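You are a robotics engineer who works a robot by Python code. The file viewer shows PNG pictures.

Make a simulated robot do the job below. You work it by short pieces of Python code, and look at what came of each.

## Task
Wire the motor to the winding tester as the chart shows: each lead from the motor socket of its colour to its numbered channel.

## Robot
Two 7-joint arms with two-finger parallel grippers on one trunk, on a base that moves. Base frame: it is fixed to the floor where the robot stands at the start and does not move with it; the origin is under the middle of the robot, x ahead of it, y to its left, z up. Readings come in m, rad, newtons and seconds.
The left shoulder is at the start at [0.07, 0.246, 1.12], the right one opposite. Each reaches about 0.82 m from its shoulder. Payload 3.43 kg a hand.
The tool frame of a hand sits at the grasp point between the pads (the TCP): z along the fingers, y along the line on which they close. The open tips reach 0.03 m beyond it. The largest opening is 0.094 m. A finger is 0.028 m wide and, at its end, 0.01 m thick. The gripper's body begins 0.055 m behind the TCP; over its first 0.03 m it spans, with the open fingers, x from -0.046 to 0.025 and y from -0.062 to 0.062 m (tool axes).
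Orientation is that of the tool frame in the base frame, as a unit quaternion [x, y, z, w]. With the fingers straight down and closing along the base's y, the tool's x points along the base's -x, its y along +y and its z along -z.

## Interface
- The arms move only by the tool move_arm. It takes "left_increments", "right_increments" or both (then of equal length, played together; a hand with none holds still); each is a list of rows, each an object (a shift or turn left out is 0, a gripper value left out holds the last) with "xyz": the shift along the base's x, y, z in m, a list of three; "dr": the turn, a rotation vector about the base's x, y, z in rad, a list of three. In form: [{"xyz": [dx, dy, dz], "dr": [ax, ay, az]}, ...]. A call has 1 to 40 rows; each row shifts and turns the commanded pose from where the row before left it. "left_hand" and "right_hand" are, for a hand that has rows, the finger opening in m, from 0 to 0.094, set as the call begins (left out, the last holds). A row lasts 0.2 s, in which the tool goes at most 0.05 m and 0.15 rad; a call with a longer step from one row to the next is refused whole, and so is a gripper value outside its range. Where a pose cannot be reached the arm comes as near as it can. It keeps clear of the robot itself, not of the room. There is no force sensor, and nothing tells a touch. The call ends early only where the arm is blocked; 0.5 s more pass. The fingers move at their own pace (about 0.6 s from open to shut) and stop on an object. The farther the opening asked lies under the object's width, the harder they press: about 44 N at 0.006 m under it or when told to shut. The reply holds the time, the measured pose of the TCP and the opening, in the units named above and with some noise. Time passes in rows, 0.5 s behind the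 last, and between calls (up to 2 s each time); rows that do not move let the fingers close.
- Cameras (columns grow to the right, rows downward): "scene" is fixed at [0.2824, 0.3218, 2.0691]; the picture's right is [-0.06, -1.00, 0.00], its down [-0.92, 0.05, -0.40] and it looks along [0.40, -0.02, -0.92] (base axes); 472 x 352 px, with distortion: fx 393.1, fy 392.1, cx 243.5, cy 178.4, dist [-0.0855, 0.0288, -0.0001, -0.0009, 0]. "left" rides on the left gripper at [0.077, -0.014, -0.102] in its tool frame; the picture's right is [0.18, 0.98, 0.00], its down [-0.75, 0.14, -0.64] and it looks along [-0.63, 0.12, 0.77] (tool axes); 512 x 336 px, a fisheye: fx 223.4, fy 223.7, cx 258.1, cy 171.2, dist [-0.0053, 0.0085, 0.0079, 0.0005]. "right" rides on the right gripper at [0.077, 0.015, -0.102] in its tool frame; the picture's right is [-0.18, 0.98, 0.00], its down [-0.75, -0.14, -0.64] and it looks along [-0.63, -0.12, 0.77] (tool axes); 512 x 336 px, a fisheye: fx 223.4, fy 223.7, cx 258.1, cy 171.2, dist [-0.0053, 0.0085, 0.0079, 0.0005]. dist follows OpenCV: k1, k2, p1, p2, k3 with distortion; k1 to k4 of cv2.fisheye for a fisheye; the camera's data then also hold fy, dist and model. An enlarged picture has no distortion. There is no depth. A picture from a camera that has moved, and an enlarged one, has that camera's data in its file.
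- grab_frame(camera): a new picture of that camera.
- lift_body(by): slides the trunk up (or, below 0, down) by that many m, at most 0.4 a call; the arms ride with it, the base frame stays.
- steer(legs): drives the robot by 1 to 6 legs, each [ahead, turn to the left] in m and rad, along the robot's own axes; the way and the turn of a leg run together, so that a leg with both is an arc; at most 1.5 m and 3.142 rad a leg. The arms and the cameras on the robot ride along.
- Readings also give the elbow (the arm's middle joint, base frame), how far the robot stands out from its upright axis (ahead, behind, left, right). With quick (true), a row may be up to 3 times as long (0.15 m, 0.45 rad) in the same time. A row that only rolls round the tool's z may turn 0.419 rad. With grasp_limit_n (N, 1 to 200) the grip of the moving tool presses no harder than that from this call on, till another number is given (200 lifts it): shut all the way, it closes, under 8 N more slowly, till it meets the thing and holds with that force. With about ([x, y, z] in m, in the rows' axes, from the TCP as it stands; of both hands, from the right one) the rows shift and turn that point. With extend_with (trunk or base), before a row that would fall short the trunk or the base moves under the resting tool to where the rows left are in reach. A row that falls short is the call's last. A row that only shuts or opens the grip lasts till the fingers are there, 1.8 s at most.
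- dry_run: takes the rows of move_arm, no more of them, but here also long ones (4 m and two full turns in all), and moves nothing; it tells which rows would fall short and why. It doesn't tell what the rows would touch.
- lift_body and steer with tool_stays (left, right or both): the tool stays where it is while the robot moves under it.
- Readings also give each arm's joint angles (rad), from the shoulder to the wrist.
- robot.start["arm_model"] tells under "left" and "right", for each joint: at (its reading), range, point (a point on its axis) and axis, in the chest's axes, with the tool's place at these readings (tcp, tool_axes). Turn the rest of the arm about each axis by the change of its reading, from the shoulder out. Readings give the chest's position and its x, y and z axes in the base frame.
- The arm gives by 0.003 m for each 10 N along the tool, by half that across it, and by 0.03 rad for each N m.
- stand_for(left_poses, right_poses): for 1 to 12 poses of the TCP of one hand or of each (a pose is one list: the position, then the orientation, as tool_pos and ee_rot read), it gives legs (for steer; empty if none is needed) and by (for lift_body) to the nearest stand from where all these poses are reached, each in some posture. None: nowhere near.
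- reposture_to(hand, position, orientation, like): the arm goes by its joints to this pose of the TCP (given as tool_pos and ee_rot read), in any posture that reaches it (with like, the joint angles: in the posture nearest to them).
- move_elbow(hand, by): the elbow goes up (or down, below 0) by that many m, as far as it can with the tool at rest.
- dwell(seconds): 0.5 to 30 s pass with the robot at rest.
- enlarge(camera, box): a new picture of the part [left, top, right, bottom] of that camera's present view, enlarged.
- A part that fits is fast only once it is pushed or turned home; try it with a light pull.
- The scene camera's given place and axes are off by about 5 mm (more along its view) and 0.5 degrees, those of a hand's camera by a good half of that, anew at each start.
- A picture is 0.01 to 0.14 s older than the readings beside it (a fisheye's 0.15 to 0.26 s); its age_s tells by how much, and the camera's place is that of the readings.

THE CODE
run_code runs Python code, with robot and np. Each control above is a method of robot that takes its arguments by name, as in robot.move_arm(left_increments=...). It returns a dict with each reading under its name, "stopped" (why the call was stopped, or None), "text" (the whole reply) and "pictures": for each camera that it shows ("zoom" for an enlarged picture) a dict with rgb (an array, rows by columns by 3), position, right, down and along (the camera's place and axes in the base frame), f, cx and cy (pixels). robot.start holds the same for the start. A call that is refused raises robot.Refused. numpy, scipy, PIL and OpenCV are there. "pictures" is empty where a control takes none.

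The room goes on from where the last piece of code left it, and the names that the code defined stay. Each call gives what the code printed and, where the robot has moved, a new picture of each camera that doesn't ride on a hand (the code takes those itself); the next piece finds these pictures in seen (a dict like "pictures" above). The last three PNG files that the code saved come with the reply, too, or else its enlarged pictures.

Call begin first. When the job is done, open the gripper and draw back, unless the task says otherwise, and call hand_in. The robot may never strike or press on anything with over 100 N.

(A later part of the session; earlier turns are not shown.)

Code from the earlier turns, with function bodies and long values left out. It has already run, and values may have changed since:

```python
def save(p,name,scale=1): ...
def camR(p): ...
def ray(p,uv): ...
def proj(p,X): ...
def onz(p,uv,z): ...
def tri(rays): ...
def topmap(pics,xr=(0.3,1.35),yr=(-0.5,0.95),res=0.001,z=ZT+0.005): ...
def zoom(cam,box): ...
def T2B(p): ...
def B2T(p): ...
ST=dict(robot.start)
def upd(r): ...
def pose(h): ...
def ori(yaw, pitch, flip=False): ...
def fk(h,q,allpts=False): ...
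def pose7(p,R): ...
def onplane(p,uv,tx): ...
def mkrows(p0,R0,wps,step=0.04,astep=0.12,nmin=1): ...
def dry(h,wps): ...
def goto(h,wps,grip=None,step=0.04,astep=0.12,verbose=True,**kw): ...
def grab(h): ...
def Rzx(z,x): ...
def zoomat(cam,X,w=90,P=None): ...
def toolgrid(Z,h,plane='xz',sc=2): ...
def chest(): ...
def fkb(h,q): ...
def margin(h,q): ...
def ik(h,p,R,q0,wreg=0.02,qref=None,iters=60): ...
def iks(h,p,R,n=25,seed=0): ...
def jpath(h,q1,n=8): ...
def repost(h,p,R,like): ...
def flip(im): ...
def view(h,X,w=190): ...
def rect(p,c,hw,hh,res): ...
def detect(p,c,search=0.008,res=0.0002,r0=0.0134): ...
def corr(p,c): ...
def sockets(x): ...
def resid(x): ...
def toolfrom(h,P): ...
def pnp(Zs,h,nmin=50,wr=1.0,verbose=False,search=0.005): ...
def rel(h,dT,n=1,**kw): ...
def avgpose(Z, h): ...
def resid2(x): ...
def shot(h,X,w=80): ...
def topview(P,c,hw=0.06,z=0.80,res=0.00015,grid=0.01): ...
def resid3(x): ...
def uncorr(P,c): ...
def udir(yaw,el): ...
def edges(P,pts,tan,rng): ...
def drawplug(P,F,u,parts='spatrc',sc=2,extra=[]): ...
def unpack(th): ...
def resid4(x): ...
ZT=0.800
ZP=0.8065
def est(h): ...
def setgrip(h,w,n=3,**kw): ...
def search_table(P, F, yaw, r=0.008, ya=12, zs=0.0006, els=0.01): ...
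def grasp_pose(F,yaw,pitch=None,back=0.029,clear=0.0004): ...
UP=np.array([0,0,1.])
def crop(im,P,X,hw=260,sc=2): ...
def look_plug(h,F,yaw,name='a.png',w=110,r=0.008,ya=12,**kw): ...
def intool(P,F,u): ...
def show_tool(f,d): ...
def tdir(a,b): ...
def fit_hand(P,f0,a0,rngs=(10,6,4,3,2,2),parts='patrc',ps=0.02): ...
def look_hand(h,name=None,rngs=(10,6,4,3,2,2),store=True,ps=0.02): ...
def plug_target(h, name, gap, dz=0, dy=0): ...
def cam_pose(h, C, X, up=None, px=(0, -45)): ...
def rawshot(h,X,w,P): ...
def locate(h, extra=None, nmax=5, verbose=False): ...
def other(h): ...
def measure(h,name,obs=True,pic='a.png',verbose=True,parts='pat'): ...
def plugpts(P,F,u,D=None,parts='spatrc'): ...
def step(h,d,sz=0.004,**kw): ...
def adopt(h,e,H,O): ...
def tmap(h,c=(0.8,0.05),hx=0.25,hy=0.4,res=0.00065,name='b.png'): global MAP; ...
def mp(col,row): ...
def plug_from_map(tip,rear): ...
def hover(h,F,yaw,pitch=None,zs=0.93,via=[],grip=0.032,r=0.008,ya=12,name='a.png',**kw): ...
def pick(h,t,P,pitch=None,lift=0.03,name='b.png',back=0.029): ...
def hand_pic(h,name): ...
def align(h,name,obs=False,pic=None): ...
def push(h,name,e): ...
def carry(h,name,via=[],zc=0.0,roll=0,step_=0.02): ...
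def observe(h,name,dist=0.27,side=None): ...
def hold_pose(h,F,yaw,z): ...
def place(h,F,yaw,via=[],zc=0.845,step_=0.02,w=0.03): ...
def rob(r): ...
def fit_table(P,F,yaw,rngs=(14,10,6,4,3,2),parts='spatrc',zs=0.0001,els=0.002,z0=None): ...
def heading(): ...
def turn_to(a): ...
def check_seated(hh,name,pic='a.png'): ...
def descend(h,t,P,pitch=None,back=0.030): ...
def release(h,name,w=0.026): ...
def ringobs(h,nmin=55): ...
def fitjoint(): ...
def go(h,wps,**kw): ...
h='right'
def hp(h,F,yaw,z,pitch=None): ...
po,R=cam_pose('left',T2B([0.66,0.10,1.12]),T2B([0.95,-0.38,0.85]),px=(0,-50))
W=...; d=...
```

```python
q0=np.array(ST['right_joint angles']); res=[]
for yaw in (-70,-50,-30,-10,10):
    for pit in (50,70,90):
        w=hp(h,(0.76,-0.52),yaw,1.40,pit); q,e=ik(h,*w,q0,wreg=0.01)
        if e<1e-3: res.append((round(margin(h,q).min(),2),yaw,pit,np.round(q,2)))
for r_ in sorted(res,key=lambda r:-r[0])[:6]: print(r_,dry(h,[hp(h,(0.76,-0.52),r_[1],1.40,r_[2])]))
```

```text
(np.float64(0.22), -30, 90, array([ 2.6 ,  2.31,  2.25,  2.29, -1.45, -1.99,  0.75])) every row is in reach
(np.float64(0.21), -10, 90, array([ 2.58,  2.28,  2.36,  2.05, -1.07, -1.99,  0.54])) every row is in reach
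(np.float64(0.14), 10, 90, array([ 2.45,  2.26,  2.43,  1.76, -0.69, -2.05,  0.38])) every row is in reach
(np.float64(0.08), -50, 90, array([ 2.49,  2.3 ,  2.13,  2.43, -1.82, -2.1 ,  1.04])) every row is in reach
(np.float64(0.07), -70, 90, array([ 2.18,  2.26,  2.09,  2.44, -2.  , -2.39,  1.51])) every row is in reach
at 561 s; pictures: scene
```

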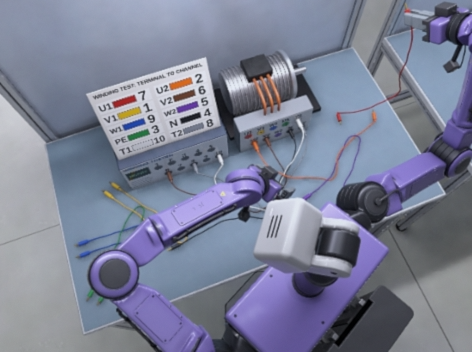

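```python
for F_ in ((0.78,-0.43),(0.78,-0.47),(0.78,-0.50)):
    W=[hp(h,F_,-20,1.41,90)]; d=dry(h,W); print(d)
    if 'every' in d: go(h,W,step=0.01,astep=0.05,verbose=True); break
save(flip(shot('left',T2B([0.93,-0.38,0.86]),110)),'a.png',1.5); save(zoom('scene',[280,60,420,165]),'b.png',1.5)
```

```text
every row is in reach
right T [ 0.7468 -0.4161  1.392 ] err 0.0027 0.008 grip 0.0109 q [ 2.48  2.3   2.32  2.42 -1.26 -1.98  0.95]
at 565 s; pictures: scene, a.png, b.png
```

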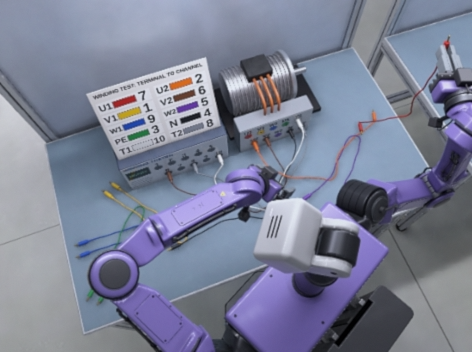

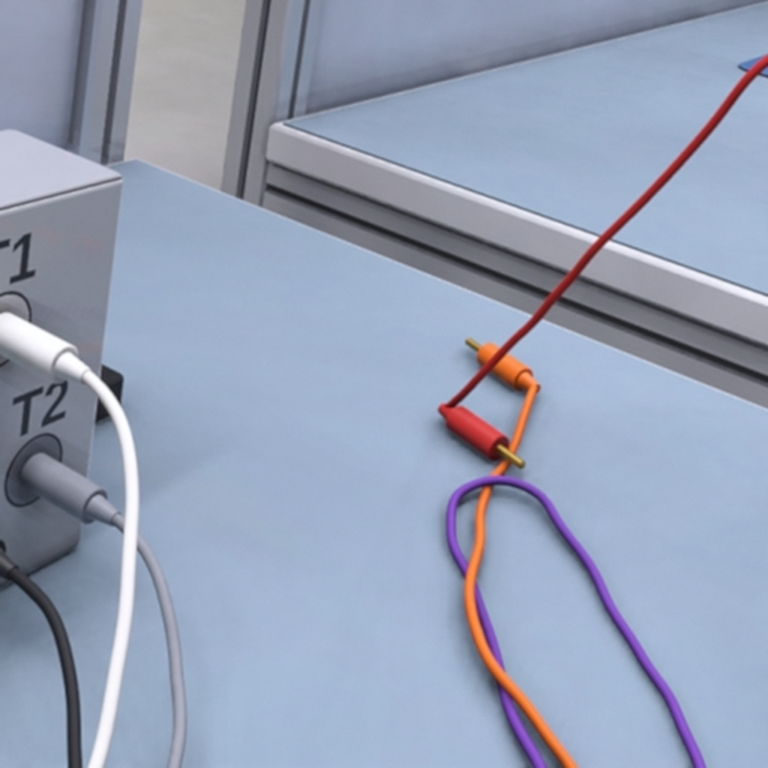

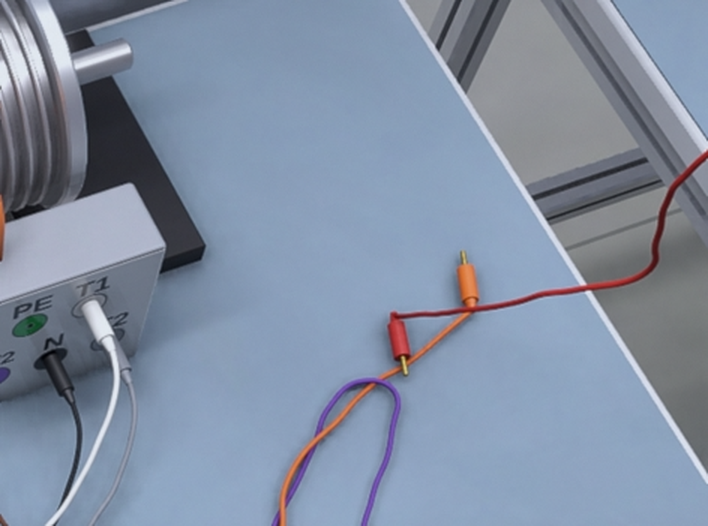

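```python
W=[hp(h,(0.90,-0.44),-15,1.44,90),hp(h,(0.94,-0.44),-10,1.50,90),hp(h,(0.98,-0.43),-10,1.51,90)]
go(h,W,step=0.008,astep=0.05,verbose=True); upd(robot.dwell(seconds=2))
save(flip(shot('left',T2B([0.97,-0.42,0.86]),110)),'a.png',1.5); save(zoom('scene',[280,60,420,165]),'b.png',1.5)
```

```text
right T [ 0.9463 -0.4231  1.493 ] err 0.0013 0.002 grip 0.0109 q [ 2.39  1.78  2.    1.83 -1.68 -1.61  0.73]
at 576 s; pictures: scene, a.png, b.png
```

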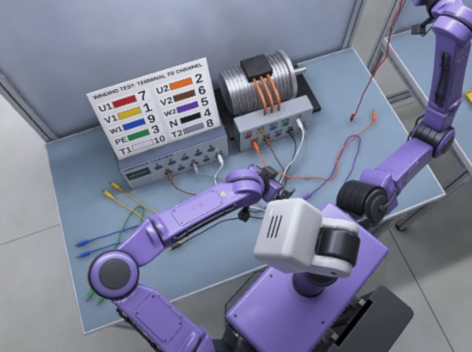

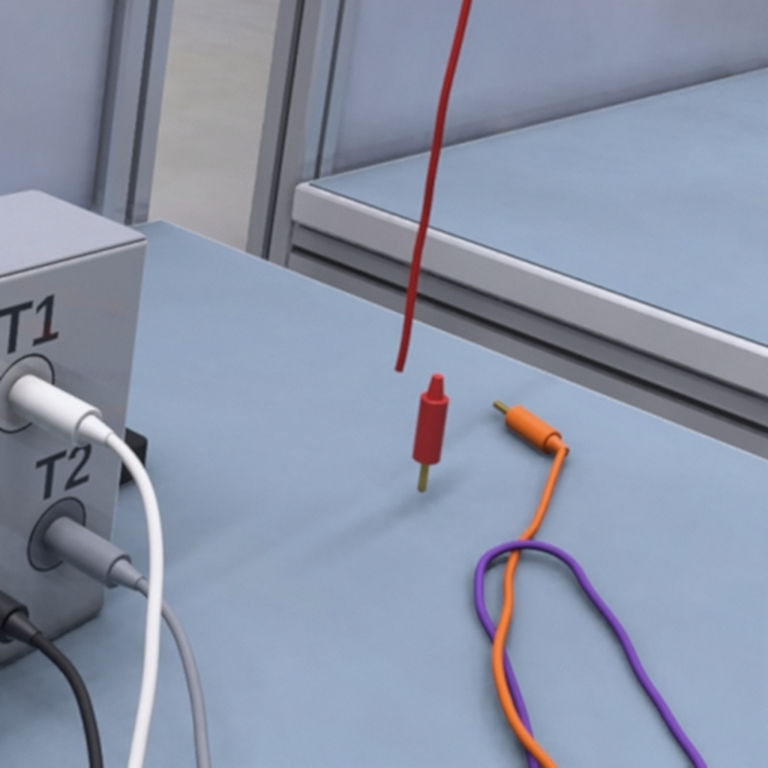

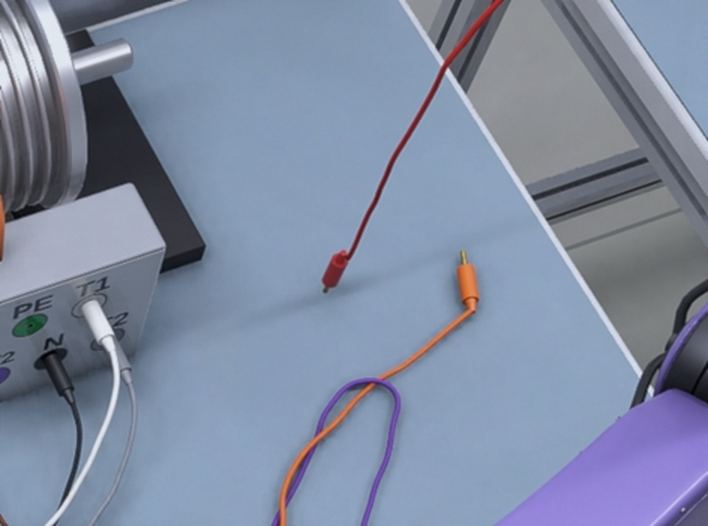

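```python
ims=[]
for i in range(3):
    upd(robot.dwell(seconds=4)); ims.append(flip(shot('left',T2B([0.97,-0.42,0.86]),80)))
save(np.hstack(ims),'a.png'); save(zoom('scene',[320,90,400,150]),'b.png',1.5)
```

```text
at 591 s; pictures: scene, a.png, b.png
```

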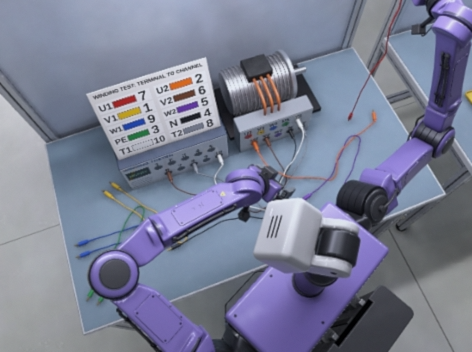

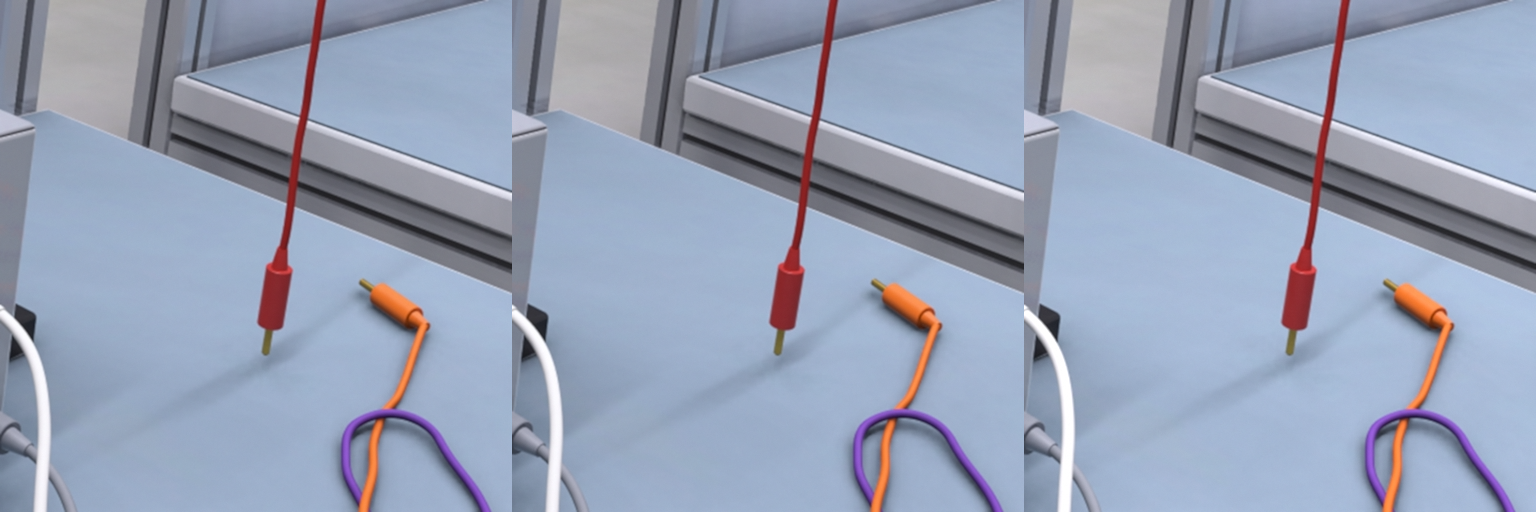

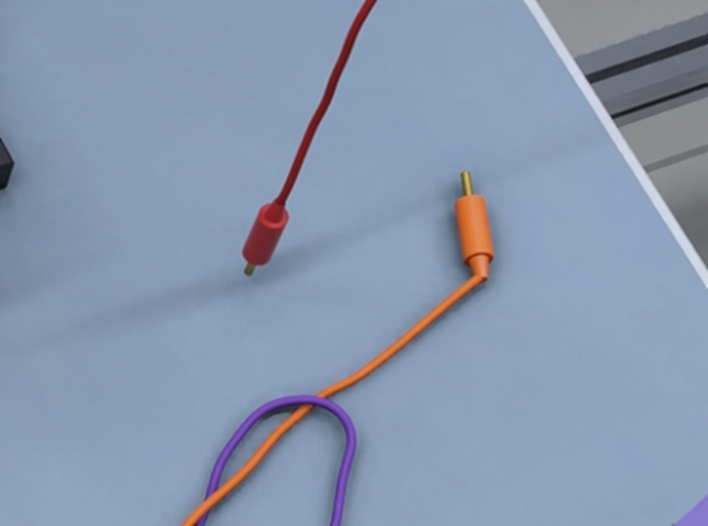

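```python
po,R=cam_pose('left',T2B([0.72,0.30,1.08]),T2B([0.93,-0.38,0.85]),px=(0,-50)); go('left',[(po,R)])
go(h,[hp(h,(1.0,-0.455),-10,1.505,90),hp(h,(1.0,-0.455),-10,1.485,90),hp(h,(0.95,-0.39),-10,1.44,90),hp(h,(0.90,-0.33),-5,1.36,80)],step=0.008,astep=0.05,verbose=True)
save(zoom('scene',[280,60,420,165]),'a.png',1.5)
pt,Rt=plug_target(h,'U1',0.03)
W=[hp(h,(0.88,-0.30),0,1.2,50),hp(h,(0.88,-0.2),5,1.03,25),hp(h,(0.90,-0.06),5,0.95,21),(pt,Rt)]; print(dry(h,W))
```

```text
right T [ 0.8616 -0.3258  1.3497] err 0.0017 0.002 grip 0.0109 q [ 2.35  2.22  2.    2.45 -1.36 -1.75  1.03]
right hand would fall short: row 1, 2, 3, 4 (row 1: joint 4 at its end (1 is at the shoulder); short by 0.049 m and 0.175 rad; another posture of the arm reaches the last pose; with extend_with the robot looks for a place from which the rows are in reach)
at 601 s; pictures: scene, a.png
```

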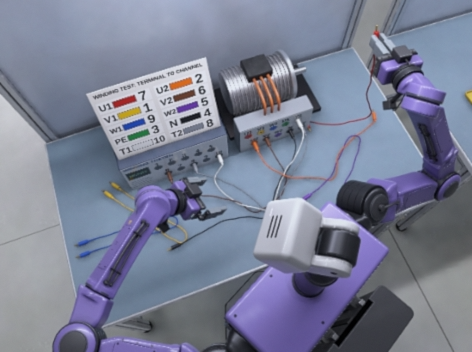

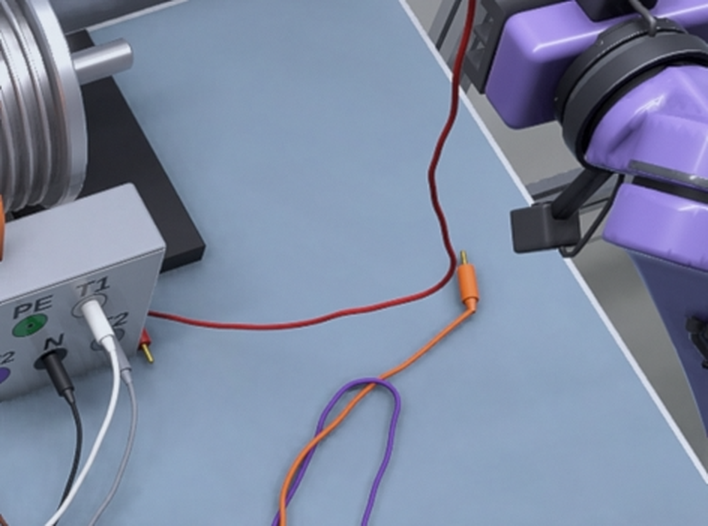

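```python
W=[hp(h,(0.95,-0.42),20,1.28,50),hp(h,(0.93,-0.47),60,1.10,25),hp(h,(0.82,-0.47),90,0.95,21),hp(h,(0.70,-0.42),105,0.86,21),hp(h,(0.70,-0.42),105,ZP,21)]
d=dry(h,W); print(d)
if 'every' in d:
    go(h,W[:4],step=0.02,verbose=True); save(zoom('scene',[280,70,440,190]),'a.png',1.5); save(flip(grab('right')),'b.png',1.5)
```

```text
every row is in reach
right T [ 0.7062 -0.4469  0.8877] err 0.0014 0.005 grip 0.011 q [ 1.4   2.56  1.21  1.91 -0.8  -1.54 -1.71]
at 609 s; pictures: scene, a.png, b.png
```

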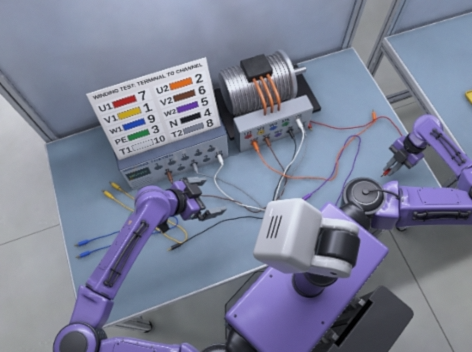

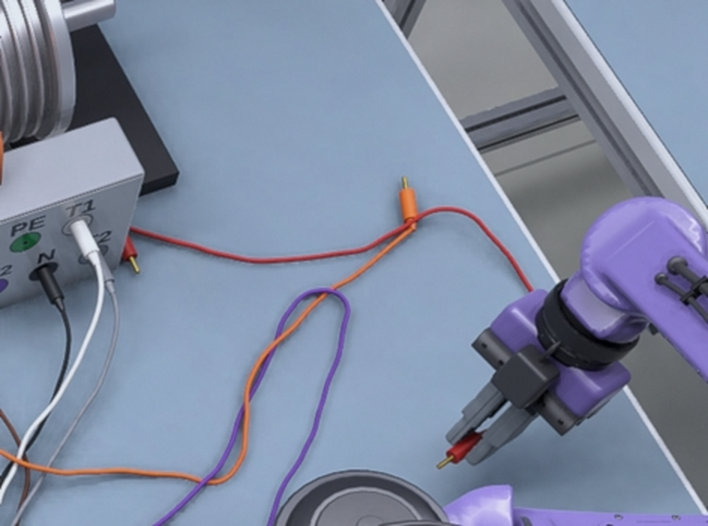

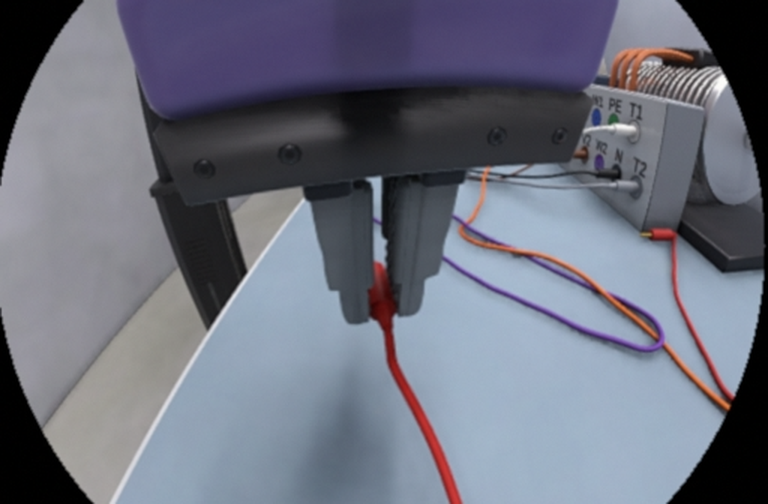

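```python
place(h,(0.70,-0.41),100)
go(h,[(T2B([0.80,-0.42,0.97]),ori(70,15)),(T2B([0.93,-0.42,1.0]),ori(10,0))],grip=0.094,verbose=True); tmap('right',(0.88,-0.38),0.25,0.26,res=0.0005)
```

```text
right T [ 0.9313 -0.421   0.9994] err 0.0018 0.008 grip 0.0934 q [ 0.15  2.32  2.2   1.72 -0.45 -1.09  0.01]
at 619 s; pictures: scene, b.png
```

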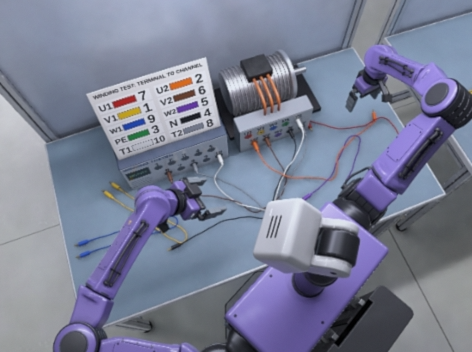

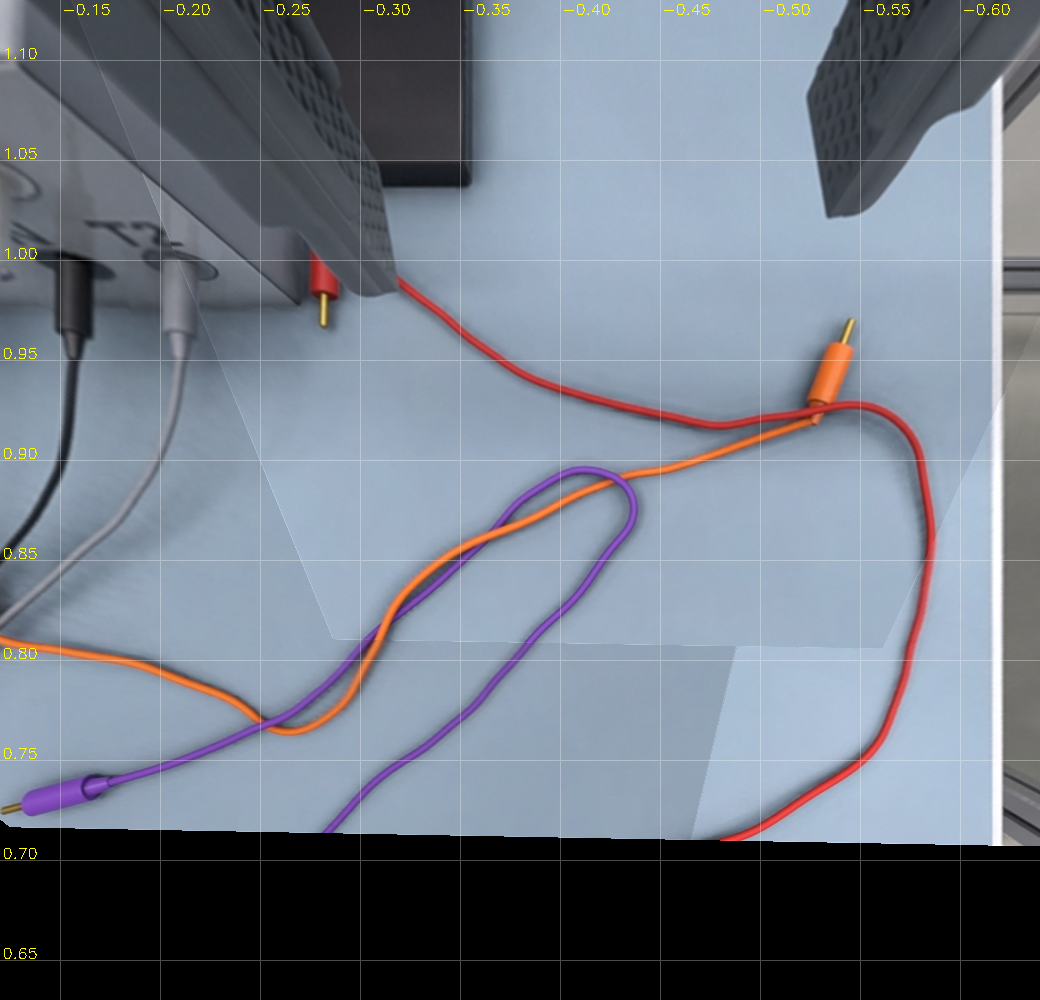

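```python
print(B2T(ST['right_elbow']))
C=np.array([0.957,-0.361]); Rc=ori(53,6); pc=T2B([C[0],C[1],ZT+0.0002])-Rc@[0.014,0,0.03]-0.014*udir(np.radians(53),0)
W=[(pc+0.10*UP,Rc),(pc+0.02*UP,Rc)]; print(dry(h,W+[(pc,Rc)])); go(h,W,grip=0.024,verbose=True); print(B2T(ST['right_elbow']))
P=shot(h,T2B([C[0],C[1],0.802]),140); save(topview(P,C,0.06,z=0.802),'a.png'); save(flip(grab(h)),'b.png',1.5)
```

```text
[ 0.6513 -0.3654  1.3727]
every row is in reach
right T [ 0.9546 -0.3636  0.8497] err 0.0019 0.005 grip 0.024 q [ 0.19  1.89  2.19  1.66 -0.9  -0.87 -0.53]
[ 0.6913 -0.4117  1.2584]
at 622 s; pictures: scene, a.png, b.png
```

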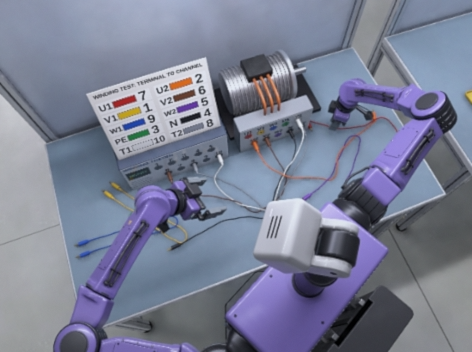

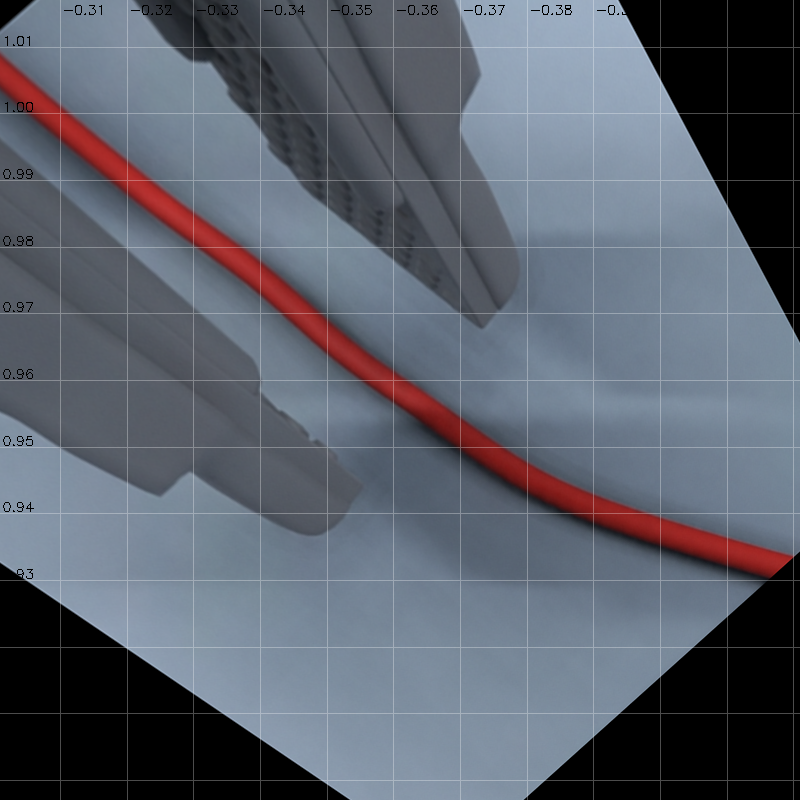

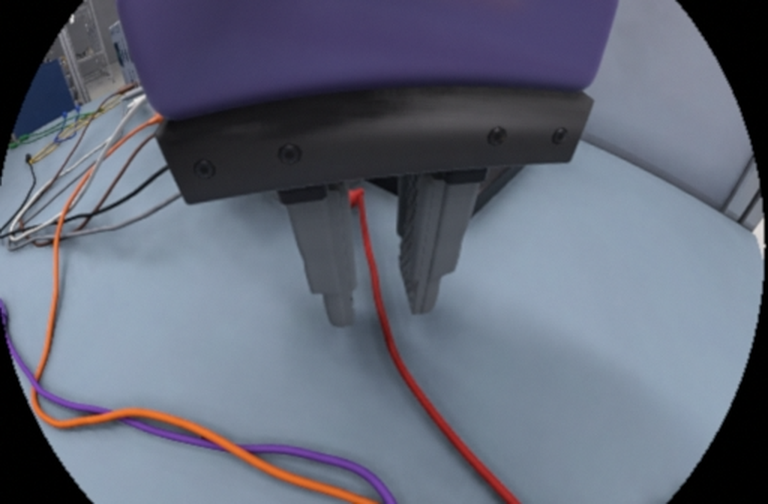

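```python
go(h,[(pc+0.003*UP,Rc)],step=0.008); go(h,[(pc-0.0003*UP,Rc)],step=0.004)
print(setgrip(h,0.0,n=7,grasp_limit_n=15)); rel(h,[0,0,0.01],2); upd(robot.dwell(seconds=0.5)); print(ST['right_grip_width'])
save(flip(grab(h)),'a.png',1.5)
def cp(x,y,z,yaw):
    R=ori(yaw,6); return T2B([x,y,z])-R@[0,0,0.029],R
go(h,[cp(0.95,-0.43,0.83,70),cp(0.94,-0.44,0.90,85),cp(0.94,-0.44,0.94,90)],step=0.01,verbose=True); upd(robot.dwell(seconds=3))
save(flip(grab(h)),'b.png',1.5); save(flip(shot('left',T2B([0.95,-0.38,0.87]),80)),'c.png',1.5)
```

```text
0.0035
0.0035
right T [ 0.9399 -0.4428  0.9688] err 0.0002 0.006 grip 0.0035 q [ 0.44  2.09  2.06  1.56 -0.55 -1.26 -1.35]
at 638 s; pictures: scene, a.png, b.png, c.png
```

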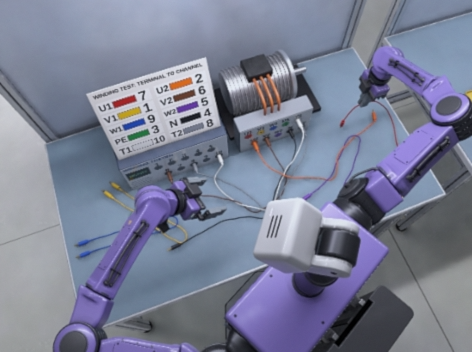

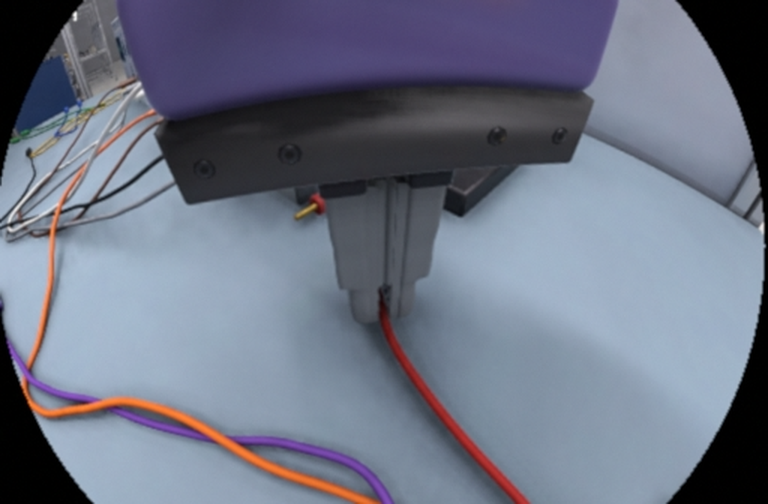

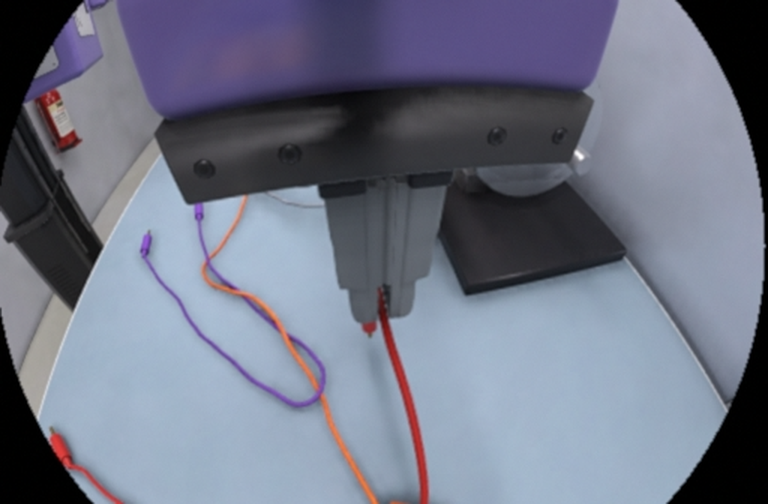

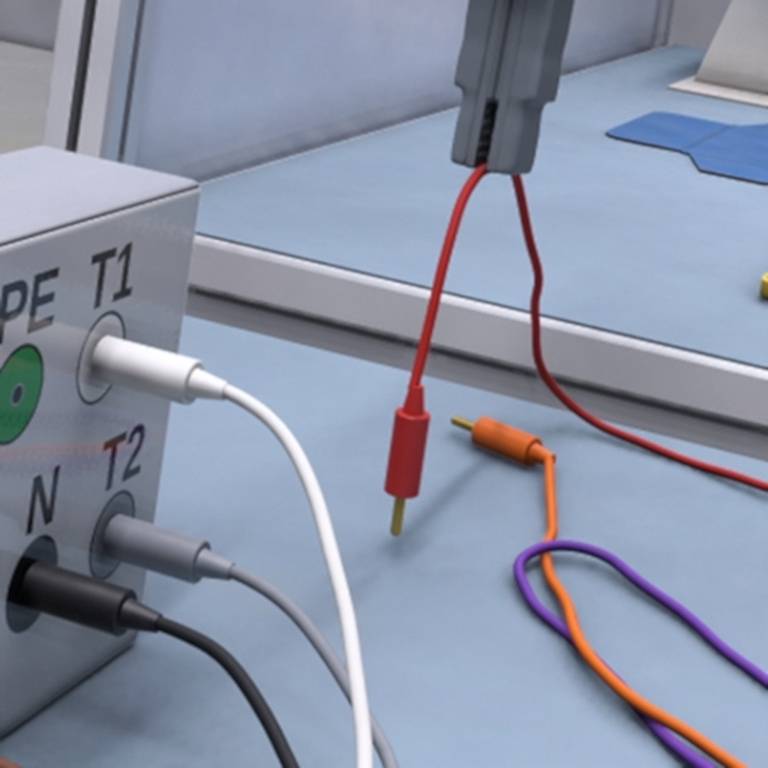

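```python
go(h,[cp(0.99,-0.42,0.945,90),cp(0.99,-0.425,0.925,90)],step=0.008)
go(h,[cp(0.99,-0.46,0.905,90),cp(0.99,-0.49,0.86,90),cp(0.99,-0.505,0.808,90)],step=0.008)
save(flip(shot('left',T2B([0.98,-0.40,0.83]),80)),'a.png',1.5)
setgrip(h,0.024,grasp_limit_n=200); go(h,[cp(0.99,-0.505,0.87,90)],step=0.015)
go(h,[(T2B([0.97,-0.42,0.96]),ori(80,10))],grip=0.094,verbose=True); tmap('right',(0.88,-0.38),0.25,0.26,res=0.0005)
```

```text
right T [ 0.9683 -0.4202  0.961 ] err 0.0020 0.002 grip 0.0942 q [ 0.42  2.    2.14  1.49 -0.53 -1.28 -1.16]
at 651 s; pictures: scene, a.png, b.png
```

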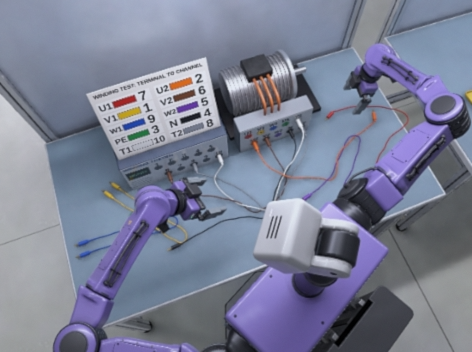

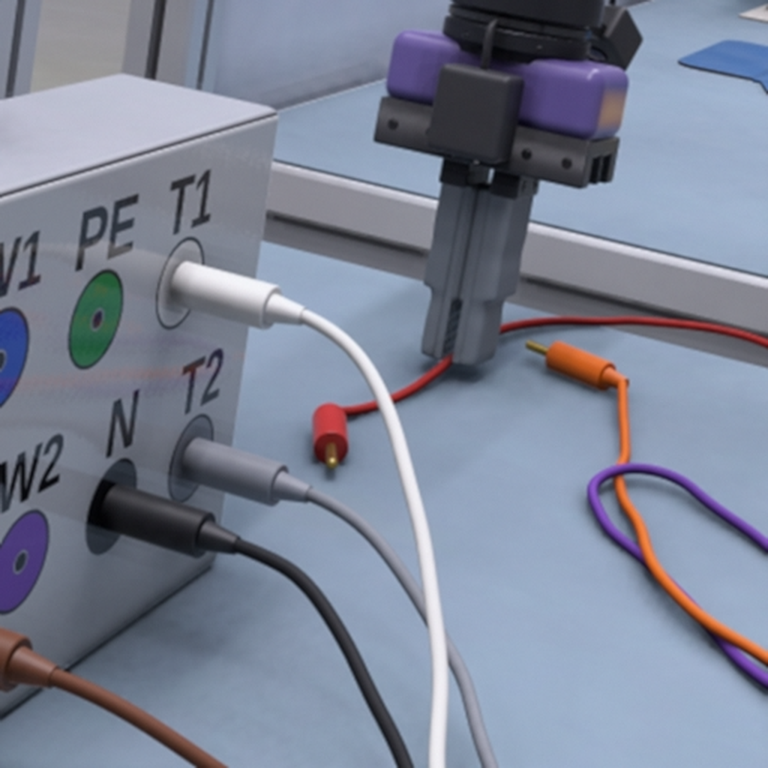

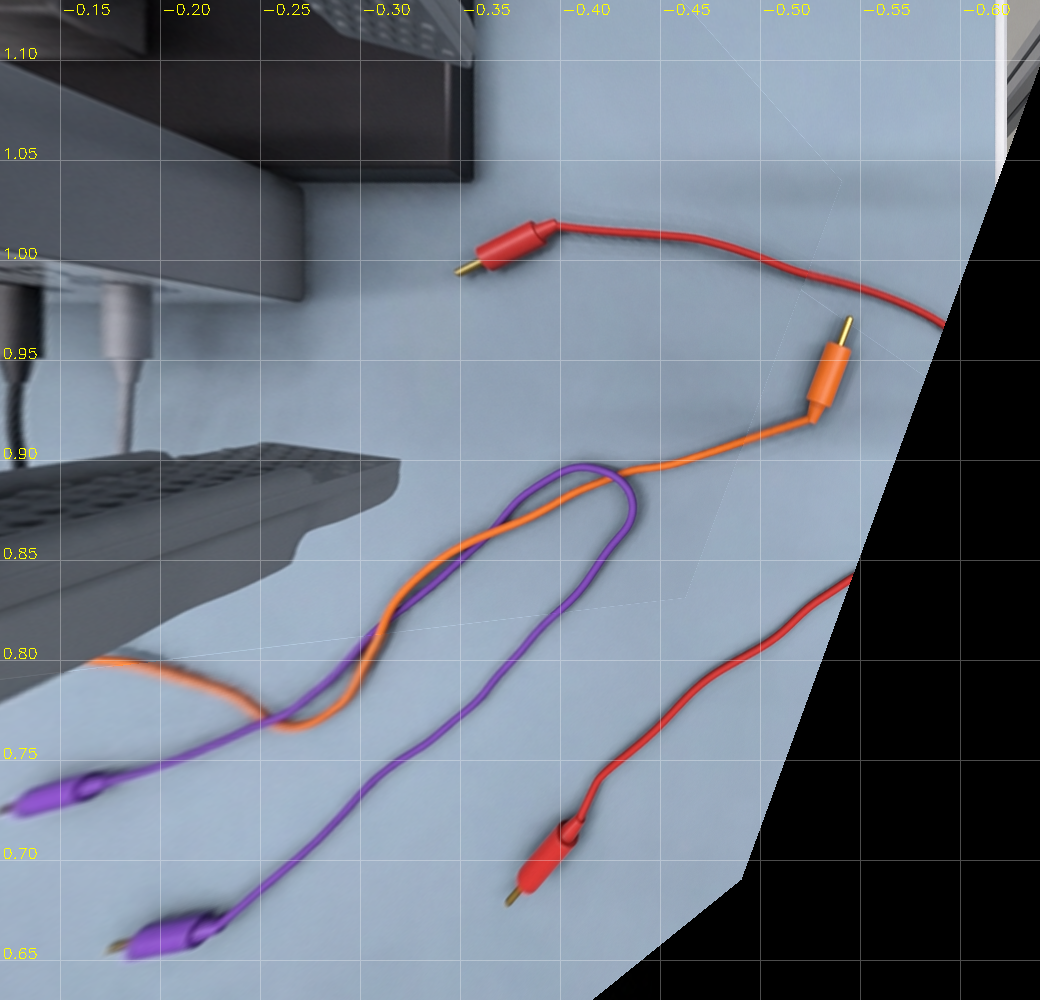

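```python
F,yaw=plug_from_map((456,273),(540,229)); print(F,yaw)
t,q,P=hover(h,F,yaw,zs=0.92); assert q>0.7
pick(h,t,P,lift=0.05)
pt,Rt=plug_target(h,'U1',-0.016)
W=[hp(h,(0.96,-0.42),100,1.02),hp(h,(0.87,-0.36),70,1.05),hp(h,(0.87,-0.20),40,1.0),hp(h,(0.90,-0.04),15,0.95)]
print(dry(h,W+[(pt,Rt)]))
```

```text
[ 1.0009 -0.3622] 117.64597536373866
plug [ 0.9995 -0.364   0.8065] yaw 116.5 el 0.0 inl 0.97
plug [ 0.9999 -0.3637  0.8066] yaw 116.5 el 0.1 inl 0.97
last step [ 0.1726 -0.3289 -0.8708]
plug [ 0.9999 -0.3637  0.8066] yaw 116.6 el 0.1 inl 0.95
before closing F_tool(mm) [-16.   -0.1  35.6] pitch 20.8 yaw -0.1 tip clearance 1.0
grip 0.0111 0.0111
right hand would fall short: row 4 (row 4: joint 4 at its end (1 is at the shoulder); short by 0.166 m and 0.401 rad; another posture of the arm reaches the last pose; with extend_with the robot looks for a place from which the rows are in reach)
at 659 s; pictures: scene, a.png, b.png
```

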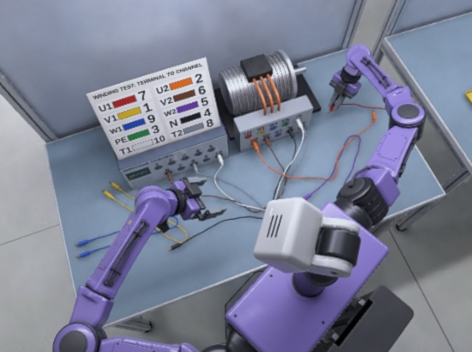

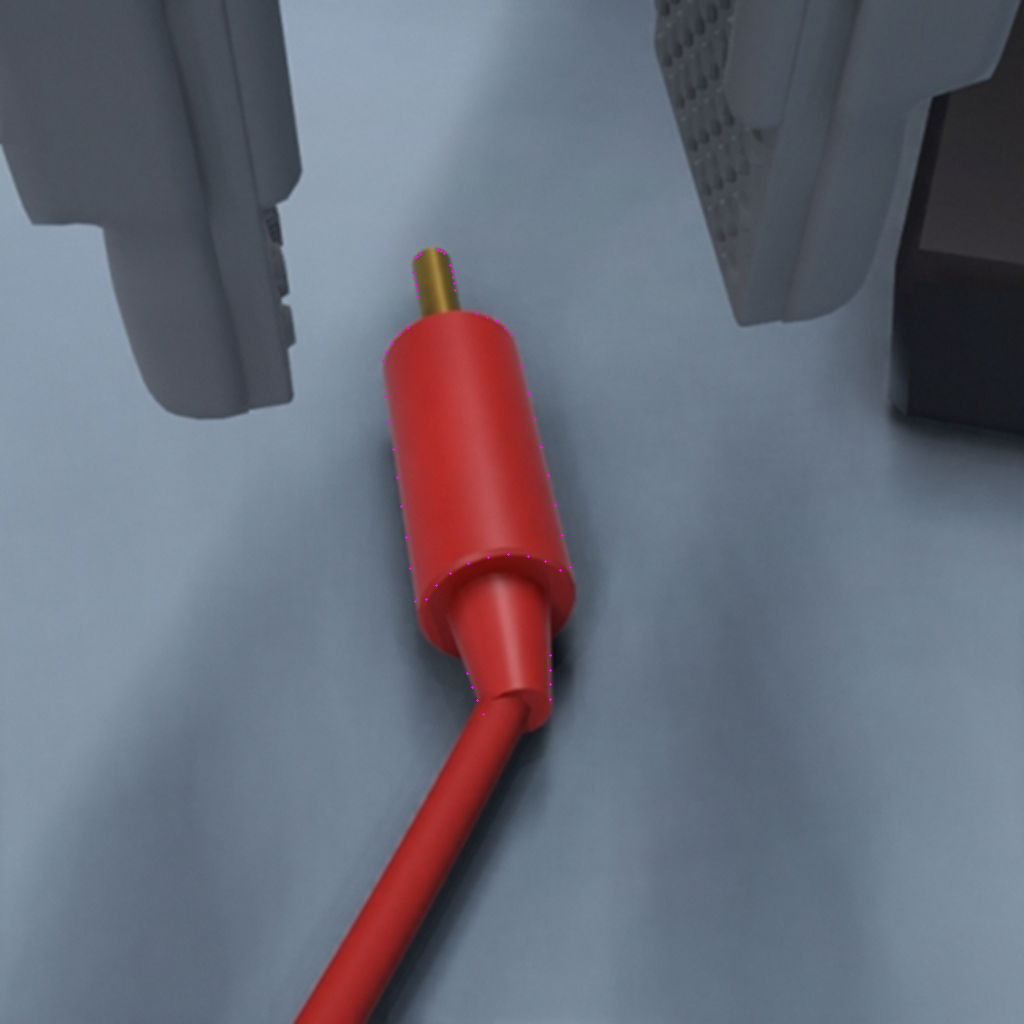

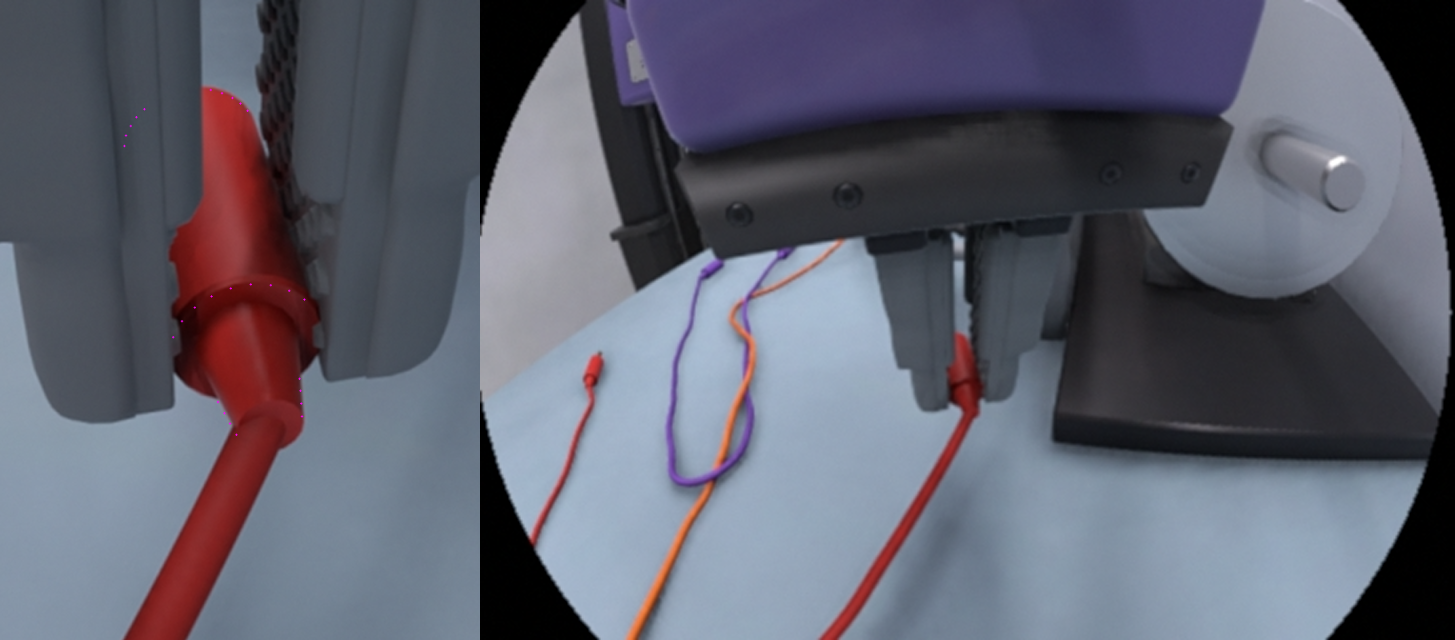

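```python
go(h,W[:2],step=0.02,verbose=True); go('left',[(T2B([0.82,0.25,1.04]),ori(-60,25))]); turn_to(5)
save(zoom('scene',[280,70,440,190]),'b.png',1.5)
go(h,W[2:],step=0.02,verbose=True); carry(h,'U1'); observe('left','U1'); e=align(h,'U1',True,'a.png'); save(flip(grab('left')),'c.png',2)
```

```text
right T [ 0.8624 -0.3862  1.076 ] err 0.0024 0.007 grip 0.0111 q [ 0.87  2.46  1.94  1.93 -0.32 -1.42 -0.98]
heading 5.4 None [0.3873 0.0344 0.    ] [ 1.94  1.19  1.24  2.17 -1.   -1.28  0.14] [ 0.67  1.74  2.56  1.8  -0.59 -1.71 -0.49]
right T [ 0.8722 -0.0479  0.9769] err 0.0015 0.007 grip 0.0111 q [ 1.15  0.83  1.9   2.13 -1.52 -1.88  1.65]
own [-19.4   0.1  -0.1] observer [-19.9  -0.    0.5]
start [-19.9  -0.    0.5] rings 5
 aligned [-2.7  0.4 -1. ] rings 5
 aligned [-3.6  0.7  0.4] rings 5
own [-3.6  0.7  0.4] observer [-3.7  0.7  0.4]
at 682 s; pictures: scene, b.png, a.png, c.png
```

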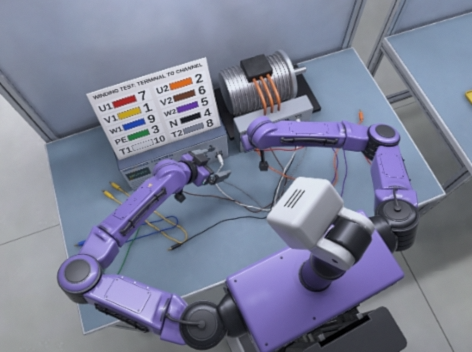

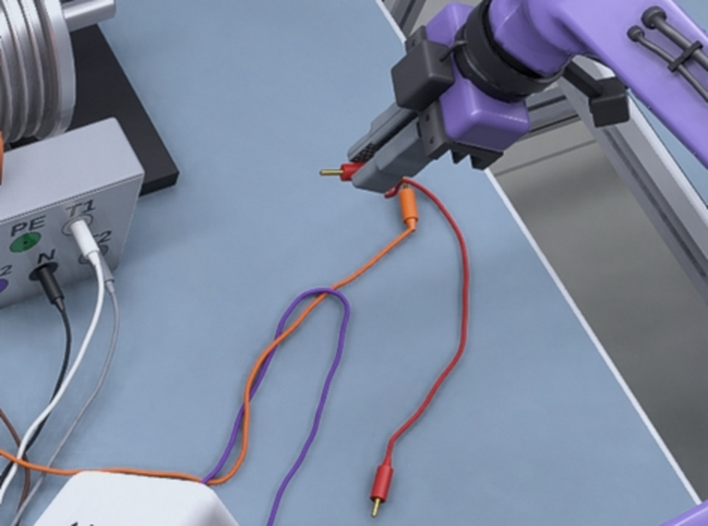

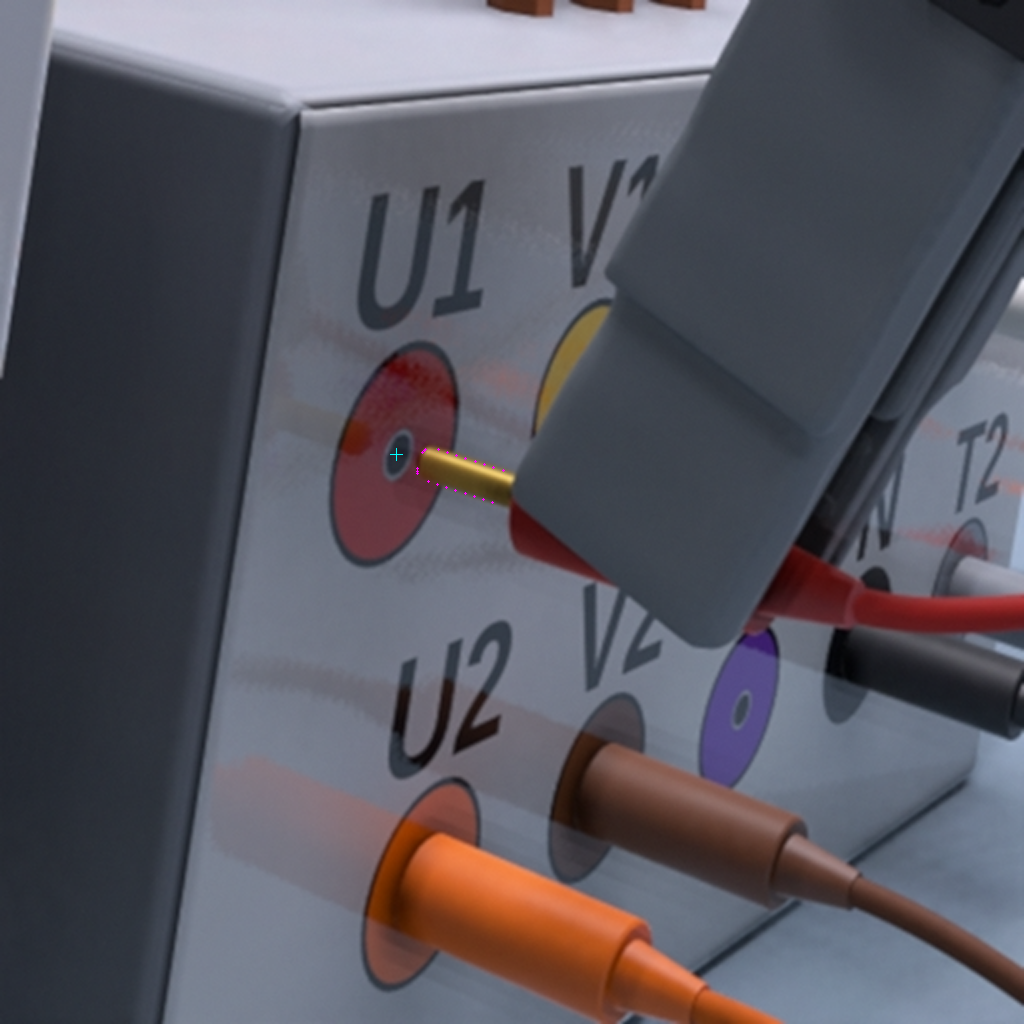

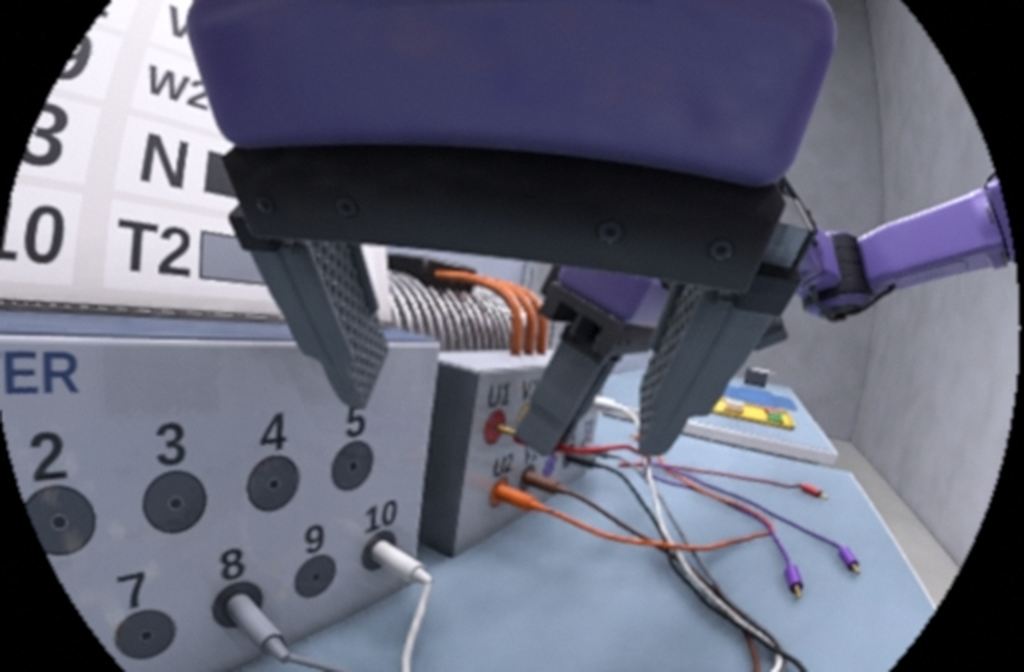

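```python
push(h,'U1',e); release(h,'U1'); check_seated('left','U1','c.png')
go('right',[(T2B([0.87,-0.06,1.02]),ori(0,15)),(T2B([0.85,-0.30,1.03]),ori(0,0))],grip=0.094,verbose=True); tmap('right',(0.83,-0.27),0.25,0.36,res=0.0006)
```

```text
depths [np.float64(3.8), np.float64(8.3), np.float64(10.8), np.float64(12.2), np.float64(15.7), np.float64(16.3), np.float64(16.4)] lag 6.7 lat [-0.1 -0.1]
eased [16.4 -0.1 -0.1]
U1 seated (right): gap -0.4 mm angles [0.  0.6] inl 0.97
U1 seated (left): gap 0.0 mm angles [0.6 0.3] inl 0.97
right T [ 0.85   -0.2997  1.0308] err 0.0009 0.007 grip 0.0938 q [ 1.31  1.45  1.95  2.04 -0.84 -2.09  1.38]
at 699 s; pictures: scene, c.png, b.png
```

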